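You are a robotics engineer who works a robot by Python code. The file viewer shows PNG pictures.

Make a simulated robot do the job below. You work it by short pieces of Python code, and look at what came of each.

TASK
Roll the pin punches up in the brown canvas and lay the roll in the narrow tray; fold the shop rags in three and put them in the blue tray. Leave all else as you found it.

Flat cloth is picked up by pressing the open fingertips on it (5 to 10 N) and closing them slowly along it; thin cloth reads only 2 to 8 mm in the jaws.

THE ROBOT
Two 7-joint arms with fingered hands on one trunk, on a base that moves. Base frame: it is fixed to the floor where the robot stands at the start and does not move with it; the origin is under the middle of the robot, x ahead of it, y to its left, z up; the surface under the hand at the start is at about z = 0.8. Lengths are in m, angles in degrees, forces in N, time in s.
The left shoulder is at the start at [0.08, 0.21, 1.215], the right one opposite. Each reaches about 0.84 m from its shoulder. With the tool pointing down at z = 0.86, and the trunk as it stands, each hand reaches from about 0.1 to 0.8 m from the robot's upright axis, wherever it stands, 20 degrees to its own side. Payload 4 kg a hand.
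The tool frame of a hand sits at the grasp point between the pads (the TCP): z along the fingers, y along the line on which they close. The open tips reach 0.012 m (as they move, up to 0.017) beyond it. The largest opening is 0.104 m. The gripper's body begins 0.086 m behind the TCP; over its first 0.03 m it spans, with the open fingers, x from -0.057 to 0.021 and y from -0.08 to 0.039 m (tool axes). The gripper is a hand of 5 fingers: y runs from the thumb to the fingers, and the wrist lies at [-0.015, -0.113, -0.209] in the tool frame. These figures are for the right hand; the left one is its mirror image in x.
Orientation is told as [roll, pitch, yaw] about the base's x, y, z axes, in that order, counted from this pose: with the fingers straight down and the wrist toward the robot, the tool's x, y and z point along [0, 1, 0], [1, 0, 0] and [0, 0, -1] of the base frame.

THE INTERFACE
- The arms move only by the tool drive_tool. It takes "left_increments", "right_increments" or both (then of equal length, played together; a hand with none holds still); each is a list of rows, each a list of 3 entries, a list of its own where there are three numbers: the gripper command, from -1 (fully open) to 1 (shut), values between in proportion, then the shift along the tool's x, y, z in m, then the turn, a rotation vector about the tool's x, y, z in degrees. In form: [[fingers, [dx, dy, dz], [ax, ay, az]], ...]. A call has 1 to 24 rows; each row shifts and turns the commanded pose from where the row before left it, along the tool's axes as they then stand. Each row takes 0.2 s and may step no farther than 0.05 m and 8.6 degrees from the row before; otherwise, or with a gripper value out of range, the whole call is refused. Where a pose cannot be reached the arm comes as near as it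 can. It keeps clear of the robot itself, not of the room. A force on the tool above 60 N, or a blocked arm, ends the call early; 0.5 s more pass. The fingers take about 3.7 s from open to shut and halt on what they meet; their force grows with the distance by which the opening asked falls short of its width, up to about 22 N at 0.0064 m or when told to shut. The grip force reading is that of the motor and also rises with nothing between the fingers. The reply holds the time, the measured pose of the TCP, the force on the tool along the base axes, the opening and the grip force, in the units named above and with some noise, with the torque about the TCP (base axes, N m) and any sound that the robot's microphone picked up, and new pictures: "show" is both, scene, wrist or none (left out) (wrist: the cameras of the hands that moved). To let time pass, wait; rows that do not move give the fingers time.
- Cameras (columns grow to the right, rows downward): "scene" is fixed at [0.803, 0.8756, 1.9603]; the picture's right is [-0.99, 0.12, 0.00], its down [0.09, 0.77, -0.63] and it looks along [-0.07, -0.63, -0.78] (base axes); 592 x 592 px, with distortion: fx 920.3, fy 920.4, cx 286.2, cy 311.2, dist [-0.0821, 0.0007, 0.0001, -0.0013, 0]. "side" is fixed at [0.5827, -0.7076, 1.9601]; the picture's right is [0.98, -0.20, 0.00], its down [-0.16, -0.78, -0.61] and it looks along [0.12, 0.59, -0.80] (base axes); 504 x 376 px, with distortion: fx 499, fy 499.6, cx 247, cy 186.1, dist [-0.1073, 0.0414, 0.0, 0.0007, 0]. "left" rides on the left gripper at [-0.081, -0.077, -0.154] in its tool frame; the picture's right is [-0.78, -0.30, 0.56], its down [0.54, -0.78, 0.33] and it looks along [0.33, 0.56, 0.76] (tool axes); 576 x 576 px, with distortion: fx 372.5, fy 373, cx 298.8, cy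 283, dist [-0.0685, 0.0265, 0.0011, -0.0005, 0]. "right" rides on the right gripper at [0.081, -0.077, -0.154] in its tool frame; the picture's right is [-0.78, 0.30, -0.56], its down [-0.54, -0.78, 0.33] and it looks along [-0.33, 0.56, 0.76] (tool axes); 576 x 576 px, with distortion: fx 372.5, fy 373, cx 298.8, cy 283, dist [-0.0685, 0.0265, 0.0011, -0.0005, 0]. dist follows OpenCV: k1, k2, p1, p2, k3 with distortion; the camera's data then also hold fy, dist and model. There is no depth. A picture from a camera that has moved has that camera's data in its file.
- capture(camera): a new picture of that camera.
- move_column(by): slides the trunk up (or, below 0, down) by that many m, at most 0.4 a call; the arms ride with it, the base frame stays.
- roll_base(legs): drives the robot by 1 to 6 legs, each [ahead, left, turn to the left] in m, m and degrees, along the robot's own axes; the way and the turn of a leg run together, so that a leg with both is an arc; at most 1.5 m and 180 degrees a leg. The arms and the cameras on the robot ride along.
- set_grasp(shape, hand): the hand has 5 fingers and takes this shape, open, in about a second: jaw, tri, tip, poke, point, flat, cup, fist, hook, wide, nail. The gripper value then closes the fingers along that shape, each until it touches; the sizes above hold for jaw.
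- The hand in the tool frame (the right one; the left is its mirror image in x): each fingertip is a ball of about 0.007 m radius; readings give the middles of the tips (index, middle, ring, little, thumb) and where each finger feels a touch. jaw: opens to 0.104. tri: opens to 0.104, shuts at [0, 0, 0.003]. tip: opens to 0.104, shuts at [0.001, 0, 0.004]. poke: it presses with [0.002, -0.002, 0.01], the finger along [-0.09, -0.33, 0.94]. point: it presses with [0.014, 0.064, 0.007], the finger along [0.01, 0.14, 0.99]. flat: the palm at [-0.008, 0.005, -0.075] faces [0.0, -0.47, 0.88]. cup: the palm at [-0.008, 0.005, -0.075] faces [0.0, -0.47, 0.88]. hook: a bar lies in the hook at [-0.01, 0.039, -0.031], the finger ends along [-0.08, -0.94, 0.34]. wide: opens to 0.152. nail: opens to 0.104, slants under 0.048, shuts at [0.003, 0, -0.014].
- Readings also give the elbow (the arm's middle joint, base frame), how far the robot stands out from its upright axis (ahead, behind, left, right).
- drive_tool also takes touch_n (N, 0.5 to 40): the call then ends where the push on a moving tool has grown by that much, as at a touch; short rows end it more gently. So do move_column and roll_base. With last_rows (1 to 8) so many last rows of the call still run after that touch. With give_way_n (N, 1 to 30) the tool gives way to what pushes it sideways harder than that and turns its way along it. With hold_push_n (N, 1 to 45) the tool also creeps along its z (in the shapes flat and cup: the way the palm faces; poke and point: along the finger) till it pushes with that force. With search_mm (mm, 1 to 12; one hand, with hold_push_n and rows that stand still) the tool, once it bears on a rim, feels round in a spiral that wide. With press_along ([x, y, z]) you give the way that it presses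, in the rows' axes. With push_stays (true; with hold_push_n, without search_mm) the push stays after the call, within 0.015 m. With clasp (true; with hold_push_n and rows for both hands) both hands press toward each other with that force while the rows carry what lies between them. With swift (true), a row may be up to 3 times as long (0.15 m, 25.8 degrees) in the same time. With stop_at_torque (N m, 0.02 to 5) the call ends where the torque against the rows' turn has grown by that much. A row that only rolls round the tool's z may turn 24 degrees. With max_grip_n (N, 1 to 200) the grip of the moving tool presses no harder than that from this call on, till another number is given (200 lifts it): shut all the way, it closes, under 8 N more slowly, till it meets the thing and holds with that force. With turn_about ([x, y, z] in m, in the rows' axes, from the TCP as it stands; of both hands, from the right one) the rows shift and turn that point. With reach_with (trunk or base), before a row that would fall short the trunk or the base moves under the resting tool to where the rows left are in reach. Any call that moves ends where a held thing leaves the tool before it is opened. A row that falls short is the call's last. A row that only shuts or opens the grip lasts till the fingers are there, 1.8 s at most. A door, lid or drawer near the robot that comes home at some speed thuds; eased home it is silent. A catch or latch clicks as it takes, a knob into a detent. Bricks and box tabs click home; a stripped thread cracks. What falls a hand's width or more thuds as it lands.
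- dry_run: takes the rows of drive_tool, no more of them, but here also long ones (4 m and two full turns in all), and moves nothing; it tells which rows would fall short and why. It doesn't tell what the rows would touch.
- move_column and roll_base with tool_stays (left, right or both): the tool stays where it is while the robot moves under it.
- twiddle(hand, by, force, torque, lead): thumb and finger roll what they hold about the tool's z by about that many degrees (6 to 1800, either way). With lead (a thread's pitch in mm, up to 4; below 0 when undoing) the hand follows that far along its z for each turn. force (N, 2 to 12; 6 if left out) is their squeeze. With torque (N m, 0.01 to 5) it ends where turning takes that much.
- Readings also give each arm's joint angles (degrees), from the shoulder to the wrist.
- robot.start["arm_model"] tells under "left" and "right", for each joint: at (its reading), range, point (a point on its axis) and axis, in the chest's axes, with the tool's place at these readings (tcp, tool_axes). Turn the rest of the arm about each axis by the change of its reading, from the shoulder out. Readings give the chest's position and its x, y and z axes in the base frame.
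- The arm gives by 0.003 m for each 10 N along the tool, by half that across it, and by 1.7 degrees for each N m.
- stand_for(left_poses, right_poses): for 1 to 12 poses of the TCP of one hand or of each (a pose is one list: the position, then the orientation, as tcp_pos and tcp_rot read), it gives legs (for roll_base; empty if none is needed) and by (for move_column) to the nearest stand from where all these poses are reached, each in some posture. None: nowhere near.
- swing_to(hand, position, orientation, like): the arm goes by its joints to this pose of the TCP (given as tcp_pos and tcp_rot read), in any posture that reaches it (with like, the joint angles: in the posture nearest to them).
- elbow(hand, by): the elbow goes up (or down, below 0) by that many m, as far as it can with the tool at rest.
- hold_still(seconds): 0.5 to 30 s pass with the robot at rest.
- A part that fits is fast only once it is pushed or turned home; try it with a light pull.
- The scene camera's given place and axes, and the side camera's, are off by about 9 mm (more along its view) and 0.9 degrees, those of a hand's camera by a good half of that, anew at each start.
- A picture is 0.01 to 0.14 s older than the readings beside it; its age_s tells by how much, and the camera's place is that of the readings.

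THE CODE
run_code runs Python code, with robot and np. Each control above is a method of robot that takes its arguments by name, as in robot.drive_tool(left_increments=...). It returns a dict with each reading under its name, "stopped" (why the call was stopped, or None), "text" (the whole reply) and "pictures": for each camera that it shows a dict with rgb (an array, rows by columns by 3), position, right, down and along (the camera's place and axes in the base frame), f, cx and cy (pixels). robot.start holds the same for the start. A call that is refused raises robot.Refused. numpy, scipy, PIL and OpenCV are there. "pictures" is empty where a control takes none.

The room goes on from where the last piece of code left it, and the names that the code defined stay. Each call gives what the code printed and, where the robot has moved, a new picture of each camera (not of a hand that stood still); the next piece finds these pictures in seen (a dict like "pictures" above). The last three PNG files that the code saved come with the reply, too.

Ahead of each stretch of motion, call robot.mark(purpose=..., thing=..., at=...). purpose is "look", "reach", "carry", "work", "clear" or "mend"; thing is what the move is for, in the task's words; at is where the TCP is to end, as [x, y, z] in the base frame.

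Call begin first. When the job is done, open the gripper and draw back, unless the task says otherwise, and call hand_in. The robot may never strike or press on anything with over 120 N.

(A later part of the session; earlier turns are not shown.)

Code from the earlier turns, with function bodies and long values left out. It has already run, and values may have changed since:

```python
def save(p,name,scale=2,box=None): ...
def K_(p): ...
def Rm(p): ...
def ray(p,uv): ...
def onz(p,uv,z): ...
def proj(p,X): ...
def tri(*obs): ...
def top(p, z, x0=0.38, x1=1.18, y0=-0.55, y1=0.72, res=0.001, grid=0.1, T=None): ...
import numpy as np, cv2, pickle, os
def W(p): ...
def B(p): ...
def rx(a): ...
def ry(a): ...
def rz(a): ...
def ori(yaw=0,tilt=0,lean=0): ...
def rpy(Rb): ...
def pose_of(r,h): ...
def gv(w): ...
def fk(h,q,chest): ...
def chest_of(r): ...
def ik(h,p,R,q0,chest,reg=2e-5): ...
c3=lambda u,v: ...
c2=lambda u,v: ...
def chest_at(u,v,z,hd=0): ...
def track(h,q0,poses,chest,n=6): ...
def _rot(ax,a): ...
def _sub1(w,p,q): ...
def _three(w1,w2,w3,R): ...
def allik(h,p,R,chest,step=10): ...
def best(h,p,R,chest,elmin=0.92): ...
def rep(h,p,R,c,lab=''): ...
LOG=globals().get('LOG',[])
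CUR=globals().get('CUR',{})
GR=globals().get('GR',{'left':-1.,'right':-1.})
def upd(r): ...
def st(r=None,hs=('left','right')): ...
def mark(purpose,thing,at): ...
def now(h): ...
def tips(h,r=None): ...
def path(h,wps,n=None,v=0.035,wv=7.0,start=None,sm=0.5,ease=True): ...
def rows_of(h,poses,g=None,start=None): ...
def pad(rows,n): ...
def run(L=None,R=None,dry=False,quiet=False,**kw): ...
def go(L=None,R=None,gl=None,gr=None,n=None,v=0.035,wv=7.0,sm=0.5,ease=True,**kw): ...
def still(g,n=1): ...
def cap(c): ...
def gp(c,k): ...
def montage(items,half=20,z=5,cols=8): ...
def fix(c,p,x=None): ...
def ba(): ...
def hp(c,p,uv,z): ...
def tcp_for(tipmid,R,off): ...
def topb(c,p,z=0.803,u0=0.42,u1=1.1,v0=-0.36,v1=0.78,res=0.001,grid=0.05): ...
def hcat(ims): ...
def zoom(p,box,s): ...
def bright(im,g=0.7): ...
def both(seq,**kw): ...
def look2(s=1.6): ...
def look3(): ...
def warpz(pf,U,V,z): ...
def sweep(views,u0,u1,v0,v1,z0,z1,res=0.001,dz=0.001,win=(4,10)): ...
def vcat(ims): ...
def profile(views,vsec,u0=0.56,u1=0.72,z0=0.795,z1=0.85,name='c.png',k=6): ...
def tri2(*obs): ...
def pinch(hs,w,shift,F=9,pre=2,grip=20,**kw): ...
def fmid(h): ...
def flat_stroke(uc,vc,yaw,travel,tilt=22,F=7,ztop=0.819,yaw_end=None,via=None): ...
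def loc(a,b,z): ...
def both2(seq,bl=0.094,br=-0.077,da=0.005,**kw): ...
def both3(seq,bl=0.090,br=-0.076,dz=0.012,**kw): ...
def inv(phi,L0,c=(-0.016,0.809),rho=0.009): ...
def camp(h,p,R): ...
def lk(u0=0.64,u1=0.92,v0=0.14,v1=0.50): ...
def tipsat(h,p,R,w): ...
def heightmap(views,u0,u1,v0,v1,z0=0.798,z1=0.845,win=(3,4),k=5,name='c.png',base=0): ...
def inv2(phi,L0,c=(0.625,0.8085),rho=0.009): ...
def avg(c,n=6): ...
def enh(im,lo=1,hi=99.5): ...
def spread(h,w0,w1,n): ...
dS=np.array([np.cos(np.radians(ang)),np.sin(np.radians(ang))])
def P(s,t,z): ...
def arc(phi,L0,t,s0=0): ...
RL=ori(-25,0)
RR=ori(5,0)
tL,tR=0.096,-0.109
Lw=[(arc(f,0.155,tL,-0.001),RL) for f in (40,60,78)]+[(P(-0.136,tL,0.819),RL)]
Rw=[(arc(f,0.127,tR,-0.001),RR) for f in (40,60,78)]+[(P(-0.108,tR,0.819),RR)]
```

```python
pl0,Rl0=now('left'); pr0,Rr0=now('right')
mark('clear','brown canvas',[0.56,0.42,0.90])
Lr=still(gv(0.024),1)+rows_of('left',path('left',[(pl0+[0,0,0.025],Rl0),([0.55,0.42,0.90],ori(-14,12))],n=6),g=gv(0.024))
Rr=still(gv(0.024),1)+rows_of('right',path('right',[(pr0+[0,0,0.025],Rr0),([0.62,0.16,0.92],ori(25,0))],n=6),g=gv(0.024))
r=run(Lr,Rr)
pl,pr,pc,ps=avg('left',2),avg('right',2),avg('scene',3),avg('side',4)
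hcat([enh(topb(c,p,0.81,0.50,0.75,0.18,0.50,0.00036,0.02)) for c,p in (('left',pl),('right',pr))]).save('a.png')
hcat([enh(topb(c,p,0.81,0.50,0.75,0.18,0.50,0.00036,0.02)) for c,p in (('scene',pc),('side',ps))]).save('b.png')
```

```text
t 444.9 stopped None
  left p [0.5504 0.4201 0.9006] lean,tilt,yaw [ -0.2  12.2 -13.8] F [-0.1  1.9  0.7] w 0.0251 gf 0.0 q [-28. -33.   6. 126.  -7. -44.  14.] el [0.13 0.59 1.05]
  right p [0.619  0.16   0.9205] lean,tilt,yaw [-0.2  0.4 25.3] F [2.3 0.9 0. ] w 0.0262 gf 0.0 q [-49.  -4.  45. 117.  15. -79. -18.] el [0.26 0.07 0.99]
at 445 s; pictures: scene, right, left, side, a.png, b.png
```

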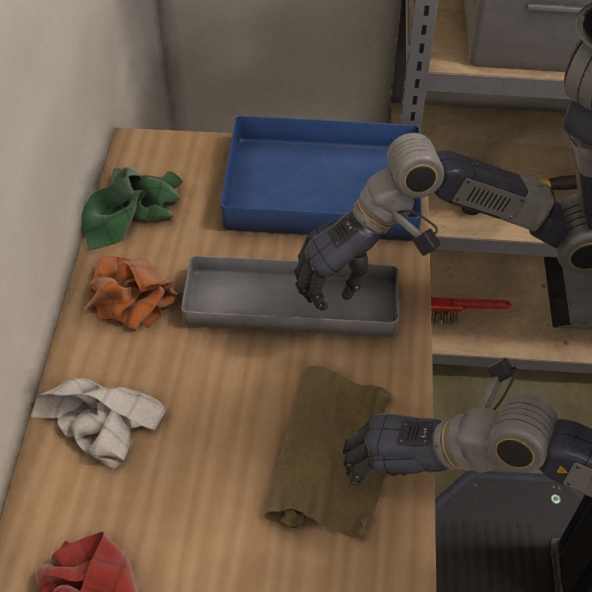

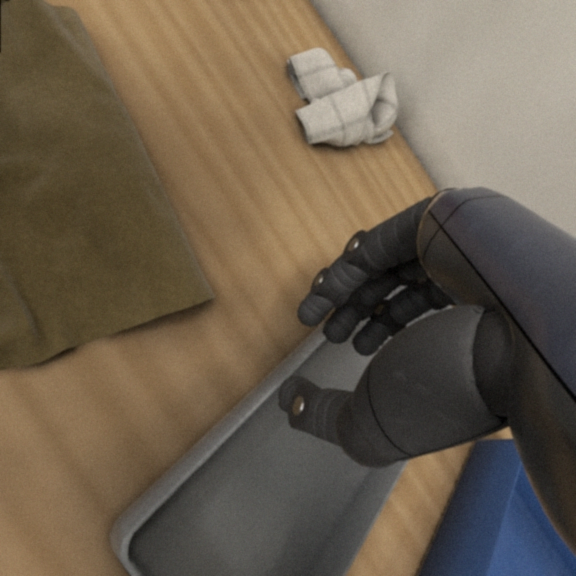

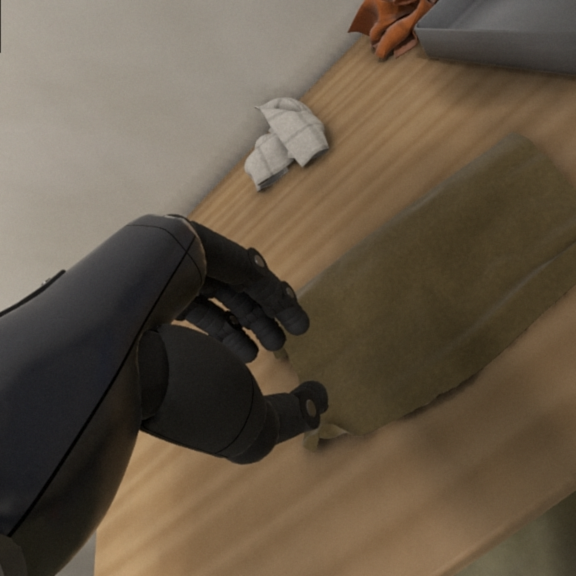

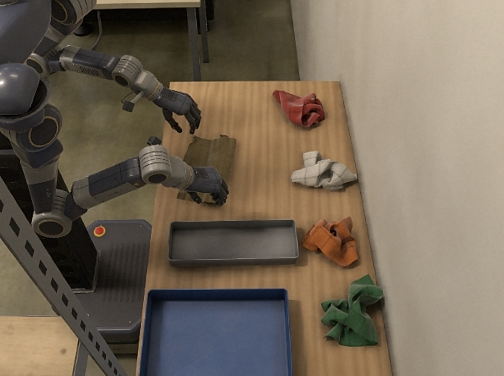

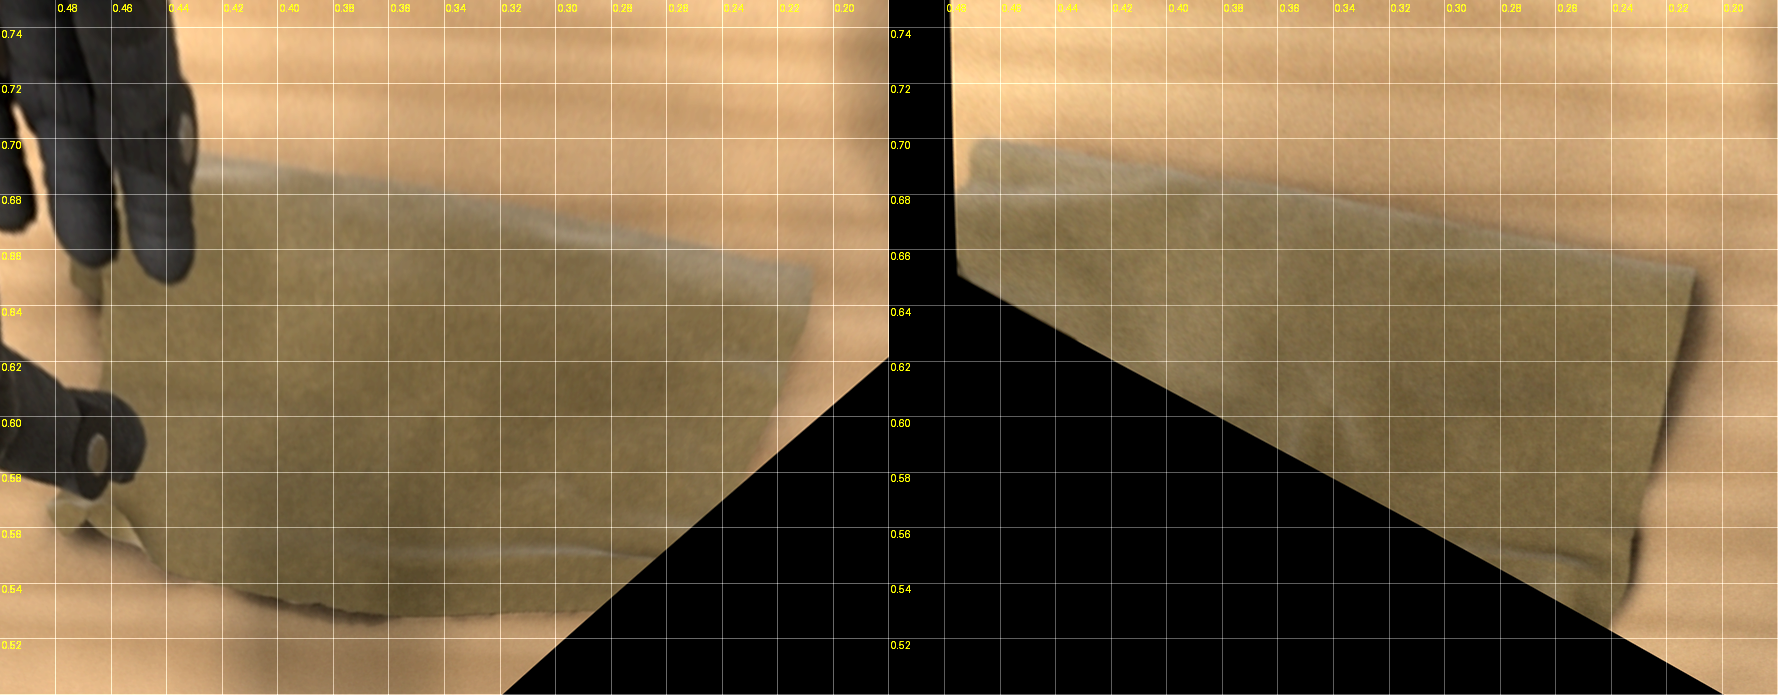

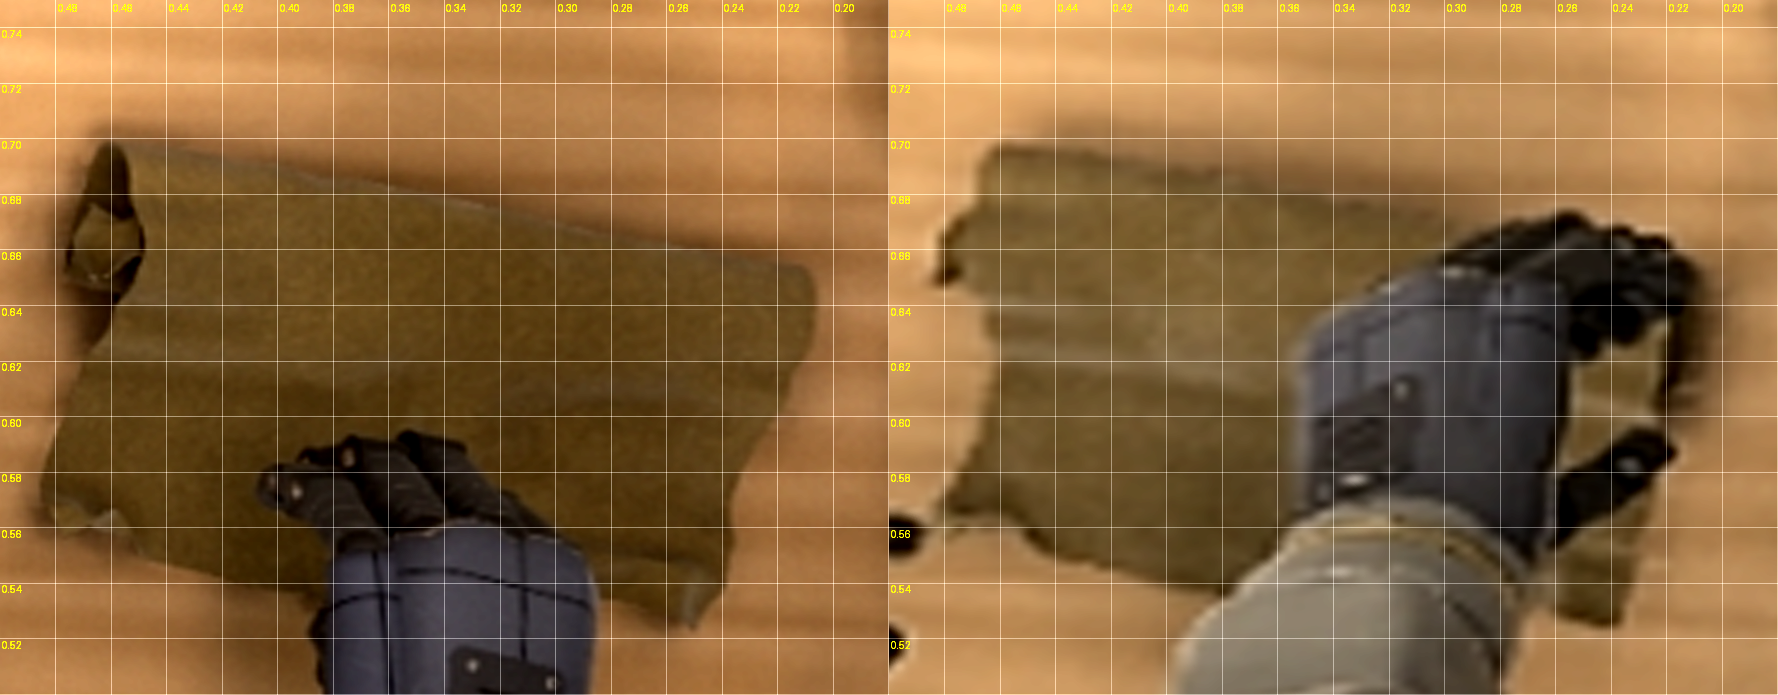

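```python
mark('reach','brown canvas',[0.56,0.37,0.83])
upd(robot.set_grasp(shape='flat',hand='left')); GR['left']=-1
st(); print(CUR['left_fingertips']); print(tips('left'))
```

```text
t 445.8 stopped None
  left p [0.5504 0.4199 0.9004] lean,tilt,yaw [ -0.3  12.2 -13.9] F [0.2 1.7 0.7] w 0.0961 gf 0.1 q [-28. -33.   6. 126.  -7. -44.  14.] el [0.13 0.59 1.05]
  right p [0.6189 0.1603 0.9204] lean,tilt,yaw [-0.3  0.3 25.2] F [2.2 0.9 0.1] w 0.0262 gf 0.0 q [-49.  -4.  45. 117.  15. -78. -18.] el [0.26 0.07 0.99]
[[-0.0119, 0.0941, -0.023], [0.0109, 0.1032, -0.016], [0.0313, 0.0924, -0.0179], [0.0532, 0.0687, -0.0304], [-0.047, 0.0529, -0.0453]]
[[0.6321 0.3876 0.9428]
 [0.6477 0.4072 0.9378]
 [0.642  0.4296 0.9373]
 [0.6222 0.4571 0.9444]
 [0.58   0.3644 0.9561]]
at 446 s; pictures: scene, left, side
```

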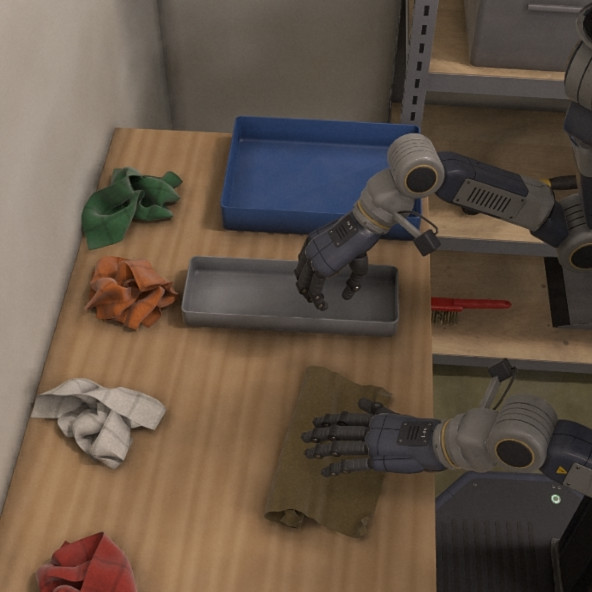

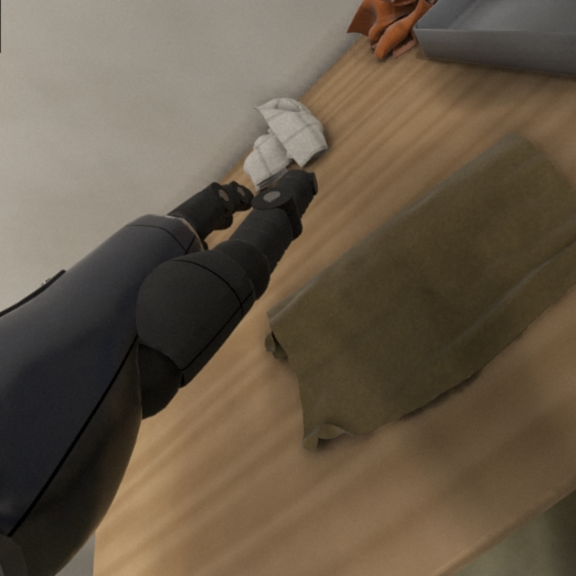

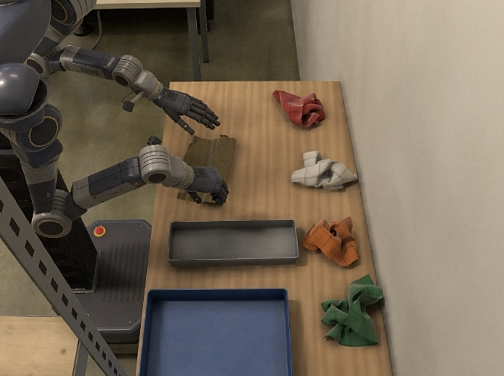

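```python
from scipy.spatial.transform import Rotation as Rot
for x in LOG:
    if x.get('left_shape')=='flat':
        ft=np.array(x['left_fingertips'])
        rr=x['left_tcp_rot']; Rb=Rot.from_euler('xyz',rr,degrees=True).as_matrix()@np.array([[0,1,0],[1,0,0],[0,0,-1]]).T
        T=np.array([B(np.array(x['left_tcp_pos'])+Rb@f) for f in ft])
        print(x['time_s'],B(x['left_tcp_pos']).round(3),rr,x['left_wrist_force'],T[:3].mean(0).round(4),ft[1],T[4].round(3),[l for l in x['text'].split('\n') if 'touch' in l])
```

```text
145.8 [0.49  0.286 0.846] [0.0, -26.0, -12.9] [0.1, 2.1, 1.4] [0.5688 0.2931 0.9047] [ 0.0114  0.1027 -0.016 ] [0.517 0.24  0.91 ] []
147.6 [0.538 0.291 0.764] [0.2, -31.0, -12.5] [-1.2, 0.0, 2.2] [0.612  0.2995 0.835 ] [ 0.0116  0.1051 -0.0204] [0.562 0.25  0.834] []
150.2 [0.619 0.288 0.756] [-0.6, -31.2, -12.0] [-5.2, 0.6, 7.2] [0.6925 0.2972 0.8267] [ 0.0116  0.1051 -0.0204] [0.641 0.246 0.827] []
152.4 [0.49  0.301 0.818] [0.3, -17.8, -4.6] [-1.4, 1.5, 1.9] [0.5763 0.3209 0.8704] [ 0.0116  0.1051 -0.0204] [0.533 0.263 0.879] []
153.6 [0.511 0.294 0.767] [0.3, -22.2, -3.6] [-1.2, -0.6, 0.9] [0.5925 0.3146 0.8259] [ 0.0116  0.1051 -0.0204] [0.55  0.256 0.831] []
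154.3 [0.51  0.294 0.763] [0.2, -22.3, -3.5] [-1.1, 0.0, 3.8] [0.5923 0.3143 0.8229] [ 0.011   0.1067 -0.0209] [0.549 0.256 0.828] []
156.6 [0.579 0.302 0.757] [-0.2, -22.9, -3.3] [-1.4, 1.8, 5.7] [0.6599 0.3225 0.816 ] [ 0.0106  0.1037 -0.017 ] [0.617 0.264 0.822] []
159.8 [0.5   0.296 0.799] [-0.2, -21.1, -4.5] [-1.3, -0.4, -0.7] [0.583  0.316  0.8552] [ 0.0113  0.1059 -0.0188] [0.539 0.259 0.863] []
161.0 [0.537 0.338 0.845] [0.2, -11.7, -10.8] [-0.1, 1.1, 0.1] [0.6299 0.3482 0.8862] [ 0.0113  0.1059 -0.0188] [0.582 0.296 0.902] []
272.0 [0.489 0.53  0.929] [-0.1, -10.2, -25.6] [-0.3, -0.1, 1.9] [0.5794 0.5166 0.9643] [ 0.0111  0.0996 -0.0131] [0.522 0.475 0.985] []
276.2 [0.488 0.311 0.788] [0.0, -15.1, -10.6] [-1.6, 1.8, 1.3] [0.5787 0.3222 0.8358] [ 0.011   0.1069 -0.0198] [0.529 0.271 0.847] []
277.1 [0.487 0.31  0.784] [0.0, -15.1, -10.6] [-1.0, 2.4, 1.0] [0.5777 0.3213 0.8322] [ 0.011   0.1069 -0.0198] [0.528 0.271 0.844] []
279.6 [0.562 0.311 0.761] [0.0, -15.1, -10.2] [-3.1, 0.0, 3.0] [0.6528 0.3221 0.8096] [ 0.011   0.1069 -0.0198] [0.604 0.271 0.822] []
282.0 [0.485 0.312 0.774] [0.1, -17.8, -10.7] [-1.9, -1.9, -0.4] [0.5737 0.3227 0.8266] [ 0.011   0.1069 -0.0198] [0.525 0.271 0.837] []
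283.3 [0.485 0.312 0.767] [0.1, -18.7, -10.7] [-3.4, -1.6, 5.5] [0.5726 0.3222 0.823 ] [ 0.0107  0.108  -0.0226] [0.523 0.271 0.83 ] []
286.8 [0.565 0.312 0.757] [-0.1, -20.2, -10.6] [-1.3, 2.0, 4.6] [0.6513 0.3224 0.8116] [ 0.0098  0.1066 -0.0193] [0.602 0.271 0.821] []
290.4 [0.499 0.571 0.934] [-0.1, -9.8, -22.4] [-0.3, -0.2, -0.8] [0.5942 0.5614 0.9733] [ 0.0098  0.1066 -0.0193] [0.537 0.522 0.99 ] []
291.6 [0.499 0.57  0.933] [-0.1, -9.8, -22.3] [-0.6, 0.6, -0.5] [0.5941 0.5612 0.9728] [ 0.0098  0.1066 -0.0193] [0.537 0.522 0.989] []
292.5 [0.499 0.57  0.934] [-0.1, -9.8, -22.4] [-0.8, 0.5, 0.0] [0.5939 0.5606 0.9732] [ 0.0098  0.1066 -0.0193] [0.537 0.521 0.99 ] ['right_touch: [-, [-0.0103, 0.0469, 0.0109], -, -, -]']
294.9 [0.498 0.57  0.934] [0.0, -9.9, -22.4] [-0.6, 0.3, -0.2] [0.5927 0.5606 0.9737] [ 0.0098  0.1066 -0.0193] [0.536 0.521 0.99 ] ['right_touch: [[0.0099, 0.0292, 0.0117], [-0.0086, 0.0259, 0.0115], -, -, -]']
296.4 [0.499 0.57  0.934] [-0.1, -9.8, -22.4] [-1.0, 0.3, 0.2] [0.5943 0.5607 0.9732] [ 0.0098  0.1066 -0.0193] [0.537 0.521 0.99 ] ['right_touch: [-, -, -, -, [0.0034, -0.0483, 0.0109]]']
297.0 [0.499 0.57  0.934] [0.0, -9.8, -22.4] [-0.8, 0.2, 0.3] [0.594  0.5605 0.9735] [ 0.0098  0.1066 -0.0193] [0.537 0.521 0.99 ] ['right_touch: [-, -, -, -, [0.003, -0.0476, 0.0113]]']
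299.0 [0.499 0.57  0.934] [0.0, -9.8, -22.4] [-0.3, 0.3, 0.9] [0.594  0.5604 0.9733] [ 0.0098  0.1066 -0.0193] [0.537 0.521 0.99 ] ['right_touch: [-, -, -, -, [0.0047, -0.0307, 0.0111]]']
301.0 [0.499 0.57  0.934] [-0.1, -9.8, -22.4] [-1.5, 0.5, 0.6] [0.5943 0.5607 0.9732] [ 0.0098  0.1066 -0.0193] [0.537 0.521 0.99 ] []
304.9 [0.499 0.57  0.934] [-0.1, -9.8, -22.4] [-1.3, 1.0, 0.8] [0.5942 0.5608 0.9731] [ 0.0098  0.1066 -0.0193] [0.537 0.521 0.99 ] []
306.5 [0.499 0.57  0.934] [-0.1, -9.8, -22.4] [-1.3, 0.9, 0.6] [0.5942 0.5608 0.9731] [ 0.0098  0.1066 -0.0193] [0.537 0.521 0.99 ] []
308.6 [0.499 0.57  0.934] [-0.1, -9.8, -22.4] [-1.4, 0.8, 0.4] [0.5941 0.5609 0.9731] [ 0.0098  0.1066 -0.0193] [0.537 0.521 0.99 ] []
310.6 [0.499 0.57  0.934] [-0.1, -9.8, -22.4] [-1.1, 0.9, 0.4] [0.5942 0.5609 0.9731] [ 0.0098  0.1066 -0.0193] [0.537 0.521 0.99 ] []
313.6 [0.499 0.57  0.934] [0.0, -9.8, -22.4] [-0.9, 0.9, 0.7] [0.5944 0.5603 0.9733] [ 0.0098  0.1066 -0.0193] [0.538 0.521 0.99 ] []
315.2 [0.56  0.57  0.934] [-0.1, -9.8, -22.4] [-2.1, 2.3, 2.4] [0.6551 0.5604 0.9731] [ 0.0098  0.1066 -0.0193] [0.598 0.521 0.99 ] []
445.8 [0.55 0.42 0.9 ] [-0.3, -12.2, -24.4] [0.5, 1.6, 0.7] [0.6406 0.4081 0.9393] [ 0.0109  0.1032 -0.016 ] [0.58  0.364 0.956] []
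at 446 s; pictures: none, as the robot has not moved
```

```python
off=np.array([[-0.0119,0.097,-0.027],[0.011,0.1062,-0.0200],[0.0313,0.095,-0.022]]).mean(0)
RF=ori(-10.4,24); p0=tcp_for([0.652,0.360,0.8275],RF,off); print(p0)
mark('work','brown canvas',p0+[0.15,-0.028,0])
r=go(L=[(p0+[-0.004,0.012,0.035],RF),(p0,RF)],v=0.026)
print(tips('left'))
r=run(still(-1,3),None,hold_push_n=8); print(tips('left'))
def views4(u0=0.50,u1=0.80,z=0.81):
    global pl,pr,pc,ps
    pl,pr,pc,ps=avg('left',1),avg('right',2),avg('scene',2),avg('side',3)
    hcat([enh(topb(c,p,z,u0,u1,0.18,0.50,0.00055,0.02)) for c,p in (('right',pr),('scene',pc),('side',ps))]).save('b.png')
    hcat([bright(zoom(pl,(120,0,576,520),1.6)),bright(zoom(pr,(0,0,460,520),1.6))]).save('a.png')
views4()
```

```text
[0.5701 0.3647 0.7661]
t 448.5 stopped None
  left p [0.5702 0.3656 0.766 ] lean,tilt,yaw [  0.4  24.  -10.6] F [-1.5  0.   2.7] w 0.0 gf 0.0 q [ 21. -33. -26.  89. -52.   1.  35.] el [0.12 0.45 1.04]
[[0.6444 0.3394 0.8277]
 [0.6597 0.3588 0.8275]
 [0.6536 0.382  0.8269]
 [0.6334 0.4104 0.8306]
 [0.5956 0.3194 0.8317]]
t 449.5 stopped None
  left p [0.5696 0.3657 0.7614] lean,tilt,yaw [  0.4  24.  -10.5] F [-1.   0.6  3.7] w 0.0 gf 0.1 q [ 23. -33. -26.  88. -53.   3.  35.] el [0.12 0.45 1.04]
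[[0.6438 0.3396 0.8231]
 [0.6601 0.3599 0.8242]
 [0.653  0.3822 0.8223]
 [0.6327 0.4106 0.826 ]
 [0.5951 0.3196 0.8271]]
at 449 s; pictures: scene, left, side, b.png, a.png
```

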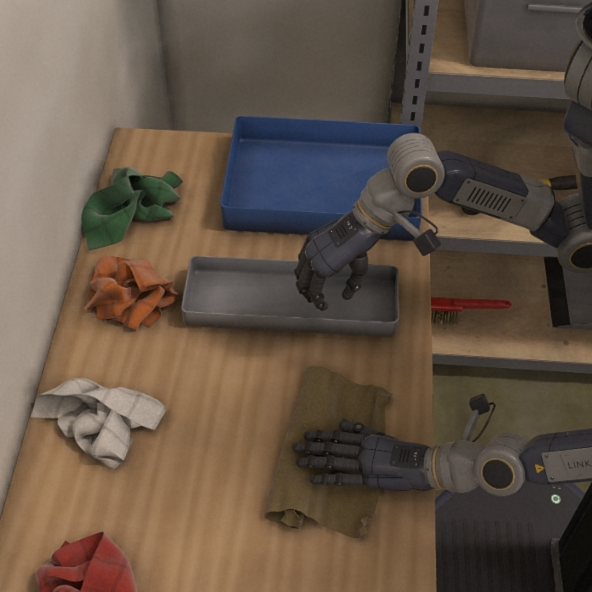

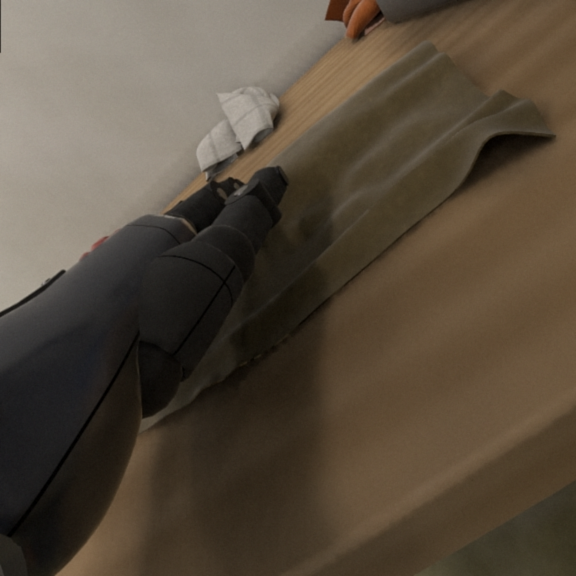

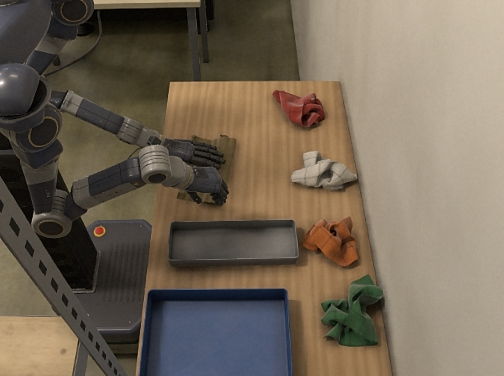

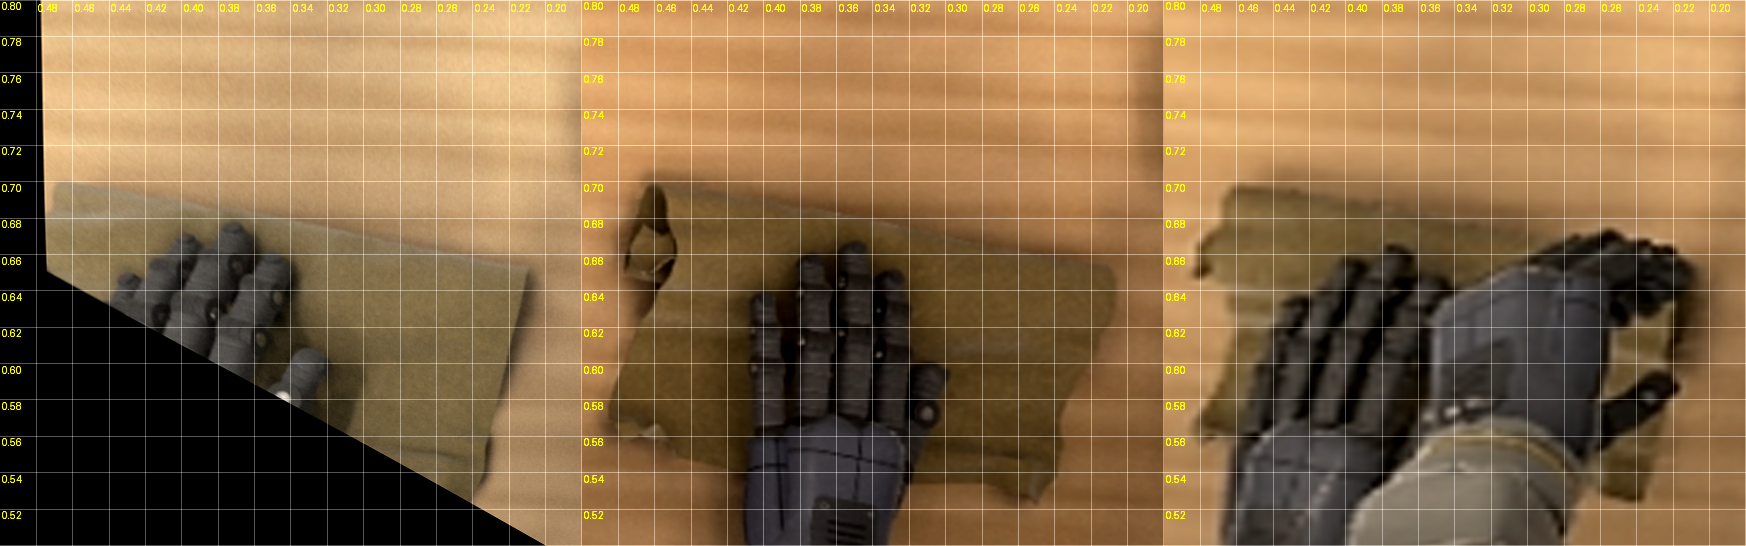

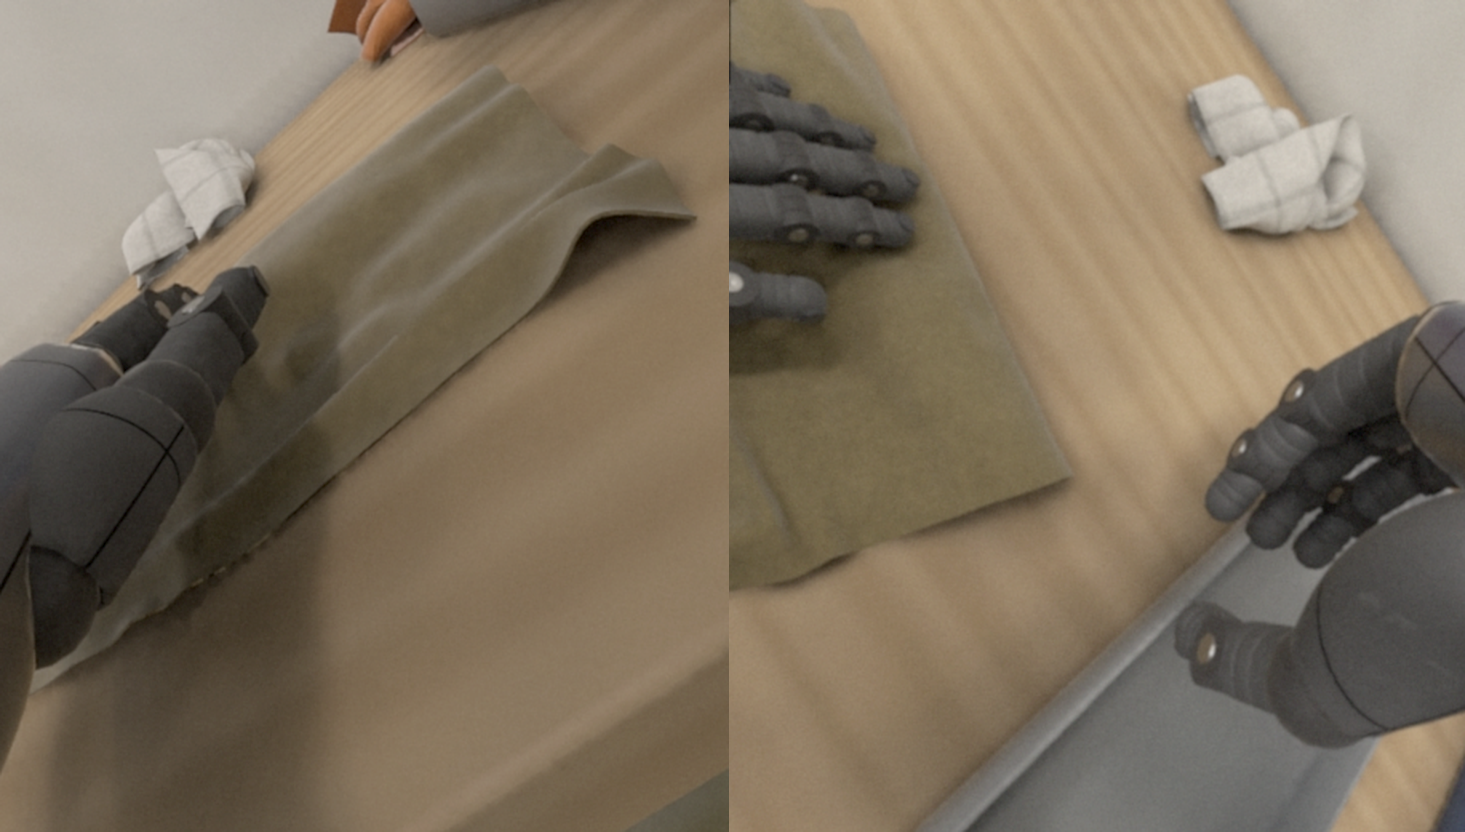

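```python
d3=np.array([dS[0],dS[1],0])
p,R=now('left')
r=run(still(-1,2)+rows_of('left',path('left',[(p+d3*0.07,R)],v=0.009)),None,hold_push_n=8); print(tips('left'))
views4()
```

```text
t 452.2 stopped None
  left p [0.6376 0.3536 0.756 ] lean,tilt,yaw [  0.2  24.8 -10.5] F [-3.5  2.3  8.1] w 0.0961 gf 0.1 q [ 30. -21. -38.  80. -50.  -3.  36.] el [0.18 0.46 1.01]
[[0.7111 0.3284 0.8172]
 [0.7257 0.3485 0.8171]
 [0.7204 0.3721 0.8188]
 [0.7    0.3985 0.8227]
 [0.6616 0.3069 0.823 ]]
at 452 s; pictures: scene, left, side, b.png, a.png
```

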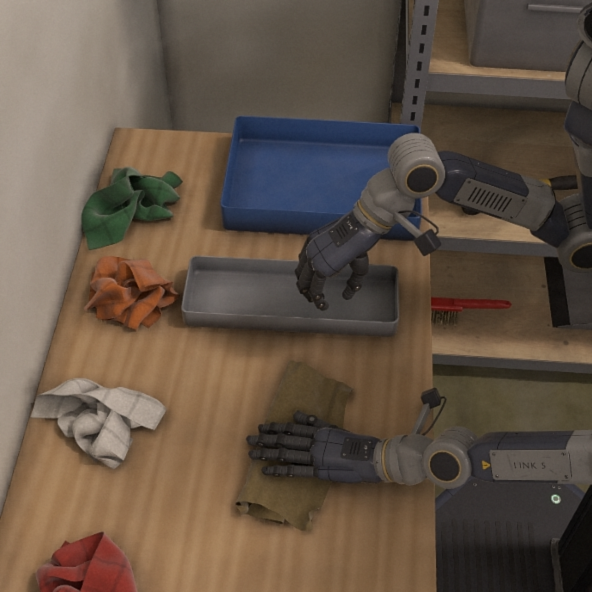

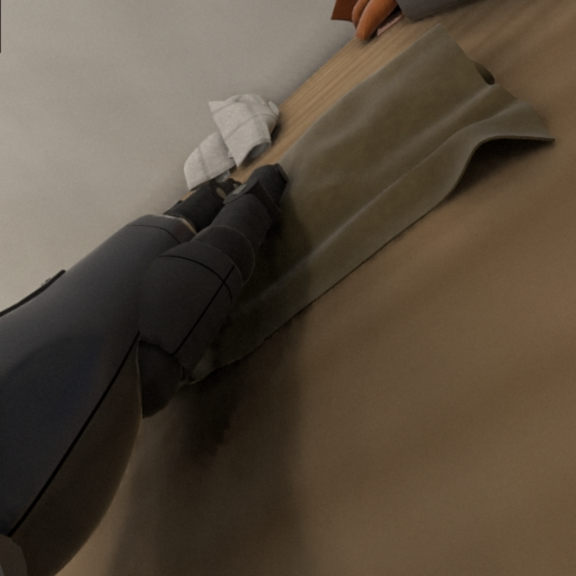

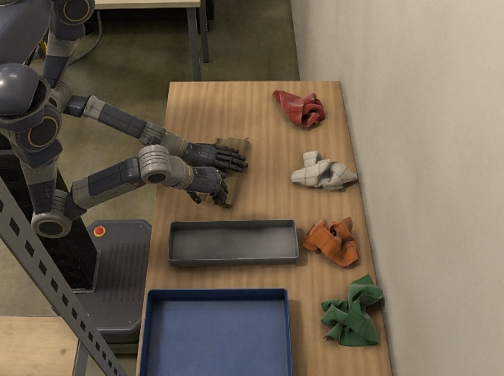

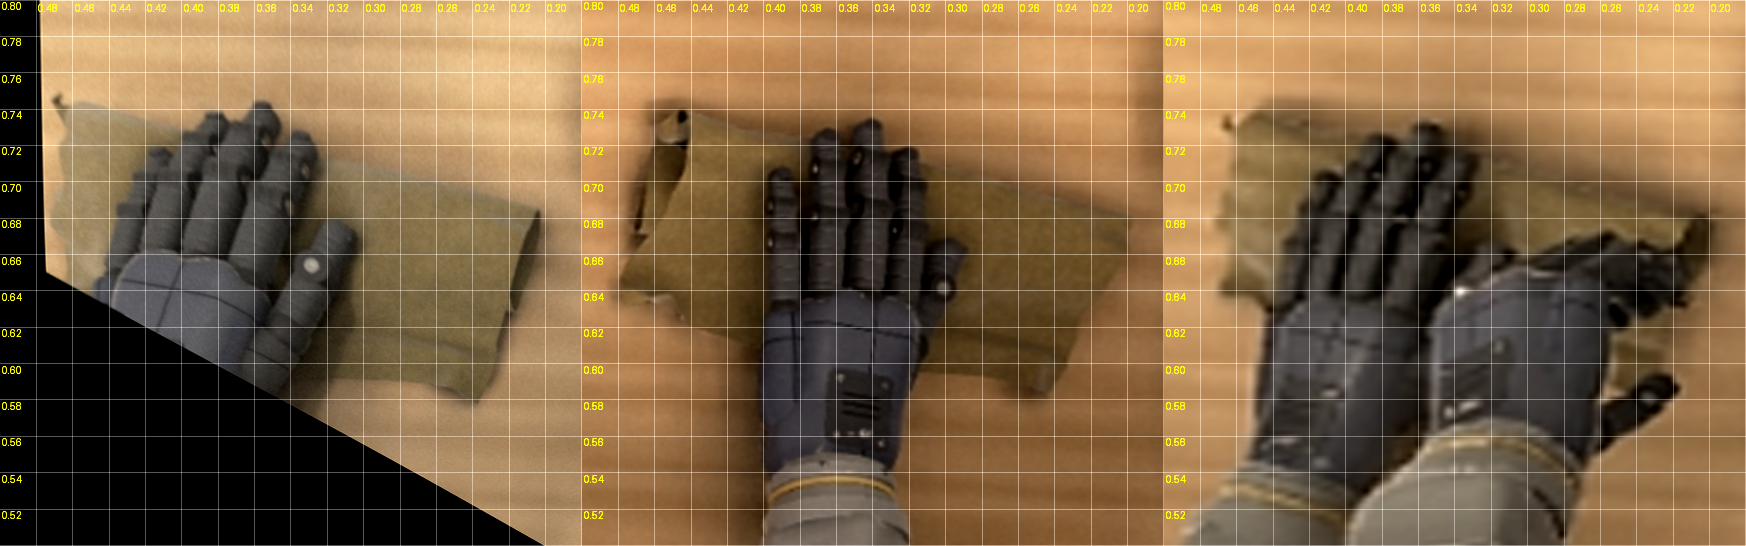

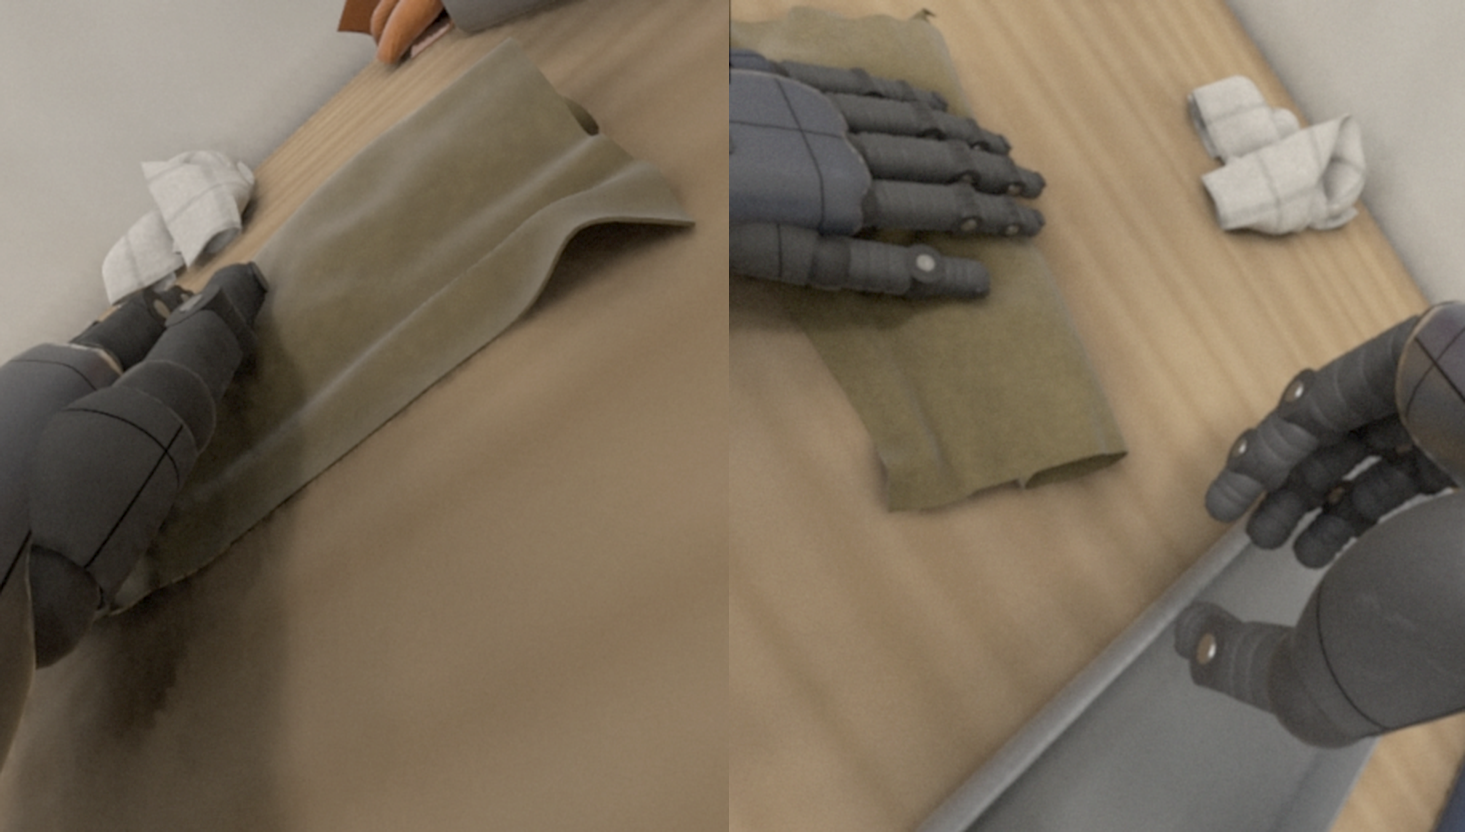

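```python
p,R=now('left'); RF=ori(-13,23); d3=rz(-13)@np.array([1,0,0.])
off=np.array(CUR['left_fingertips'])[:3].mean(0); print(off)
p0=tcp_for([0.686,0.350,0.8245],RF,off); print(p0)
mark('work','brown canvas',p0+d3*0.075)
r=go(L=[(p+[-0.003,0,0.018],R),(p0+[0,0,0.012],RF),(p0,RF)],v=0.014,quiet=True)
r=run(still(-1,3)+rows_of('left',path('left',[(p0+d3*0.075,RF)],v=0.009,start=(p0,RF)),start=(p0,RF)),None,hold_push_n=8); print(tips('left'))
views4(0.54,0.84)
```

```text
[ 0.011   0.0992 -0.0221]
[0.6029 0.3579 0.7654]
t 456.9 stopped None
  left p [0.6766 0.3412 0.7568] lean,tilt,yaw [  0.1  23.3 -13.2] F [-3.3  0.5 10.1] w 0.0 gf 0.0 q [ 19.  -9. -39.  76. -43. -12.  41.] el [0.23 0.5  0.99]
[[0.7507 0.3116 0.8167]
 [0.7652 0.33   0.8158]
 [0.7622 0.3542 0.8175]
 [0.7432 0.3819 0.8218]
 [0.6994 0.2939 0.8229]]
at 458 s; pictures: scene, left, side, b.png, a.png
```

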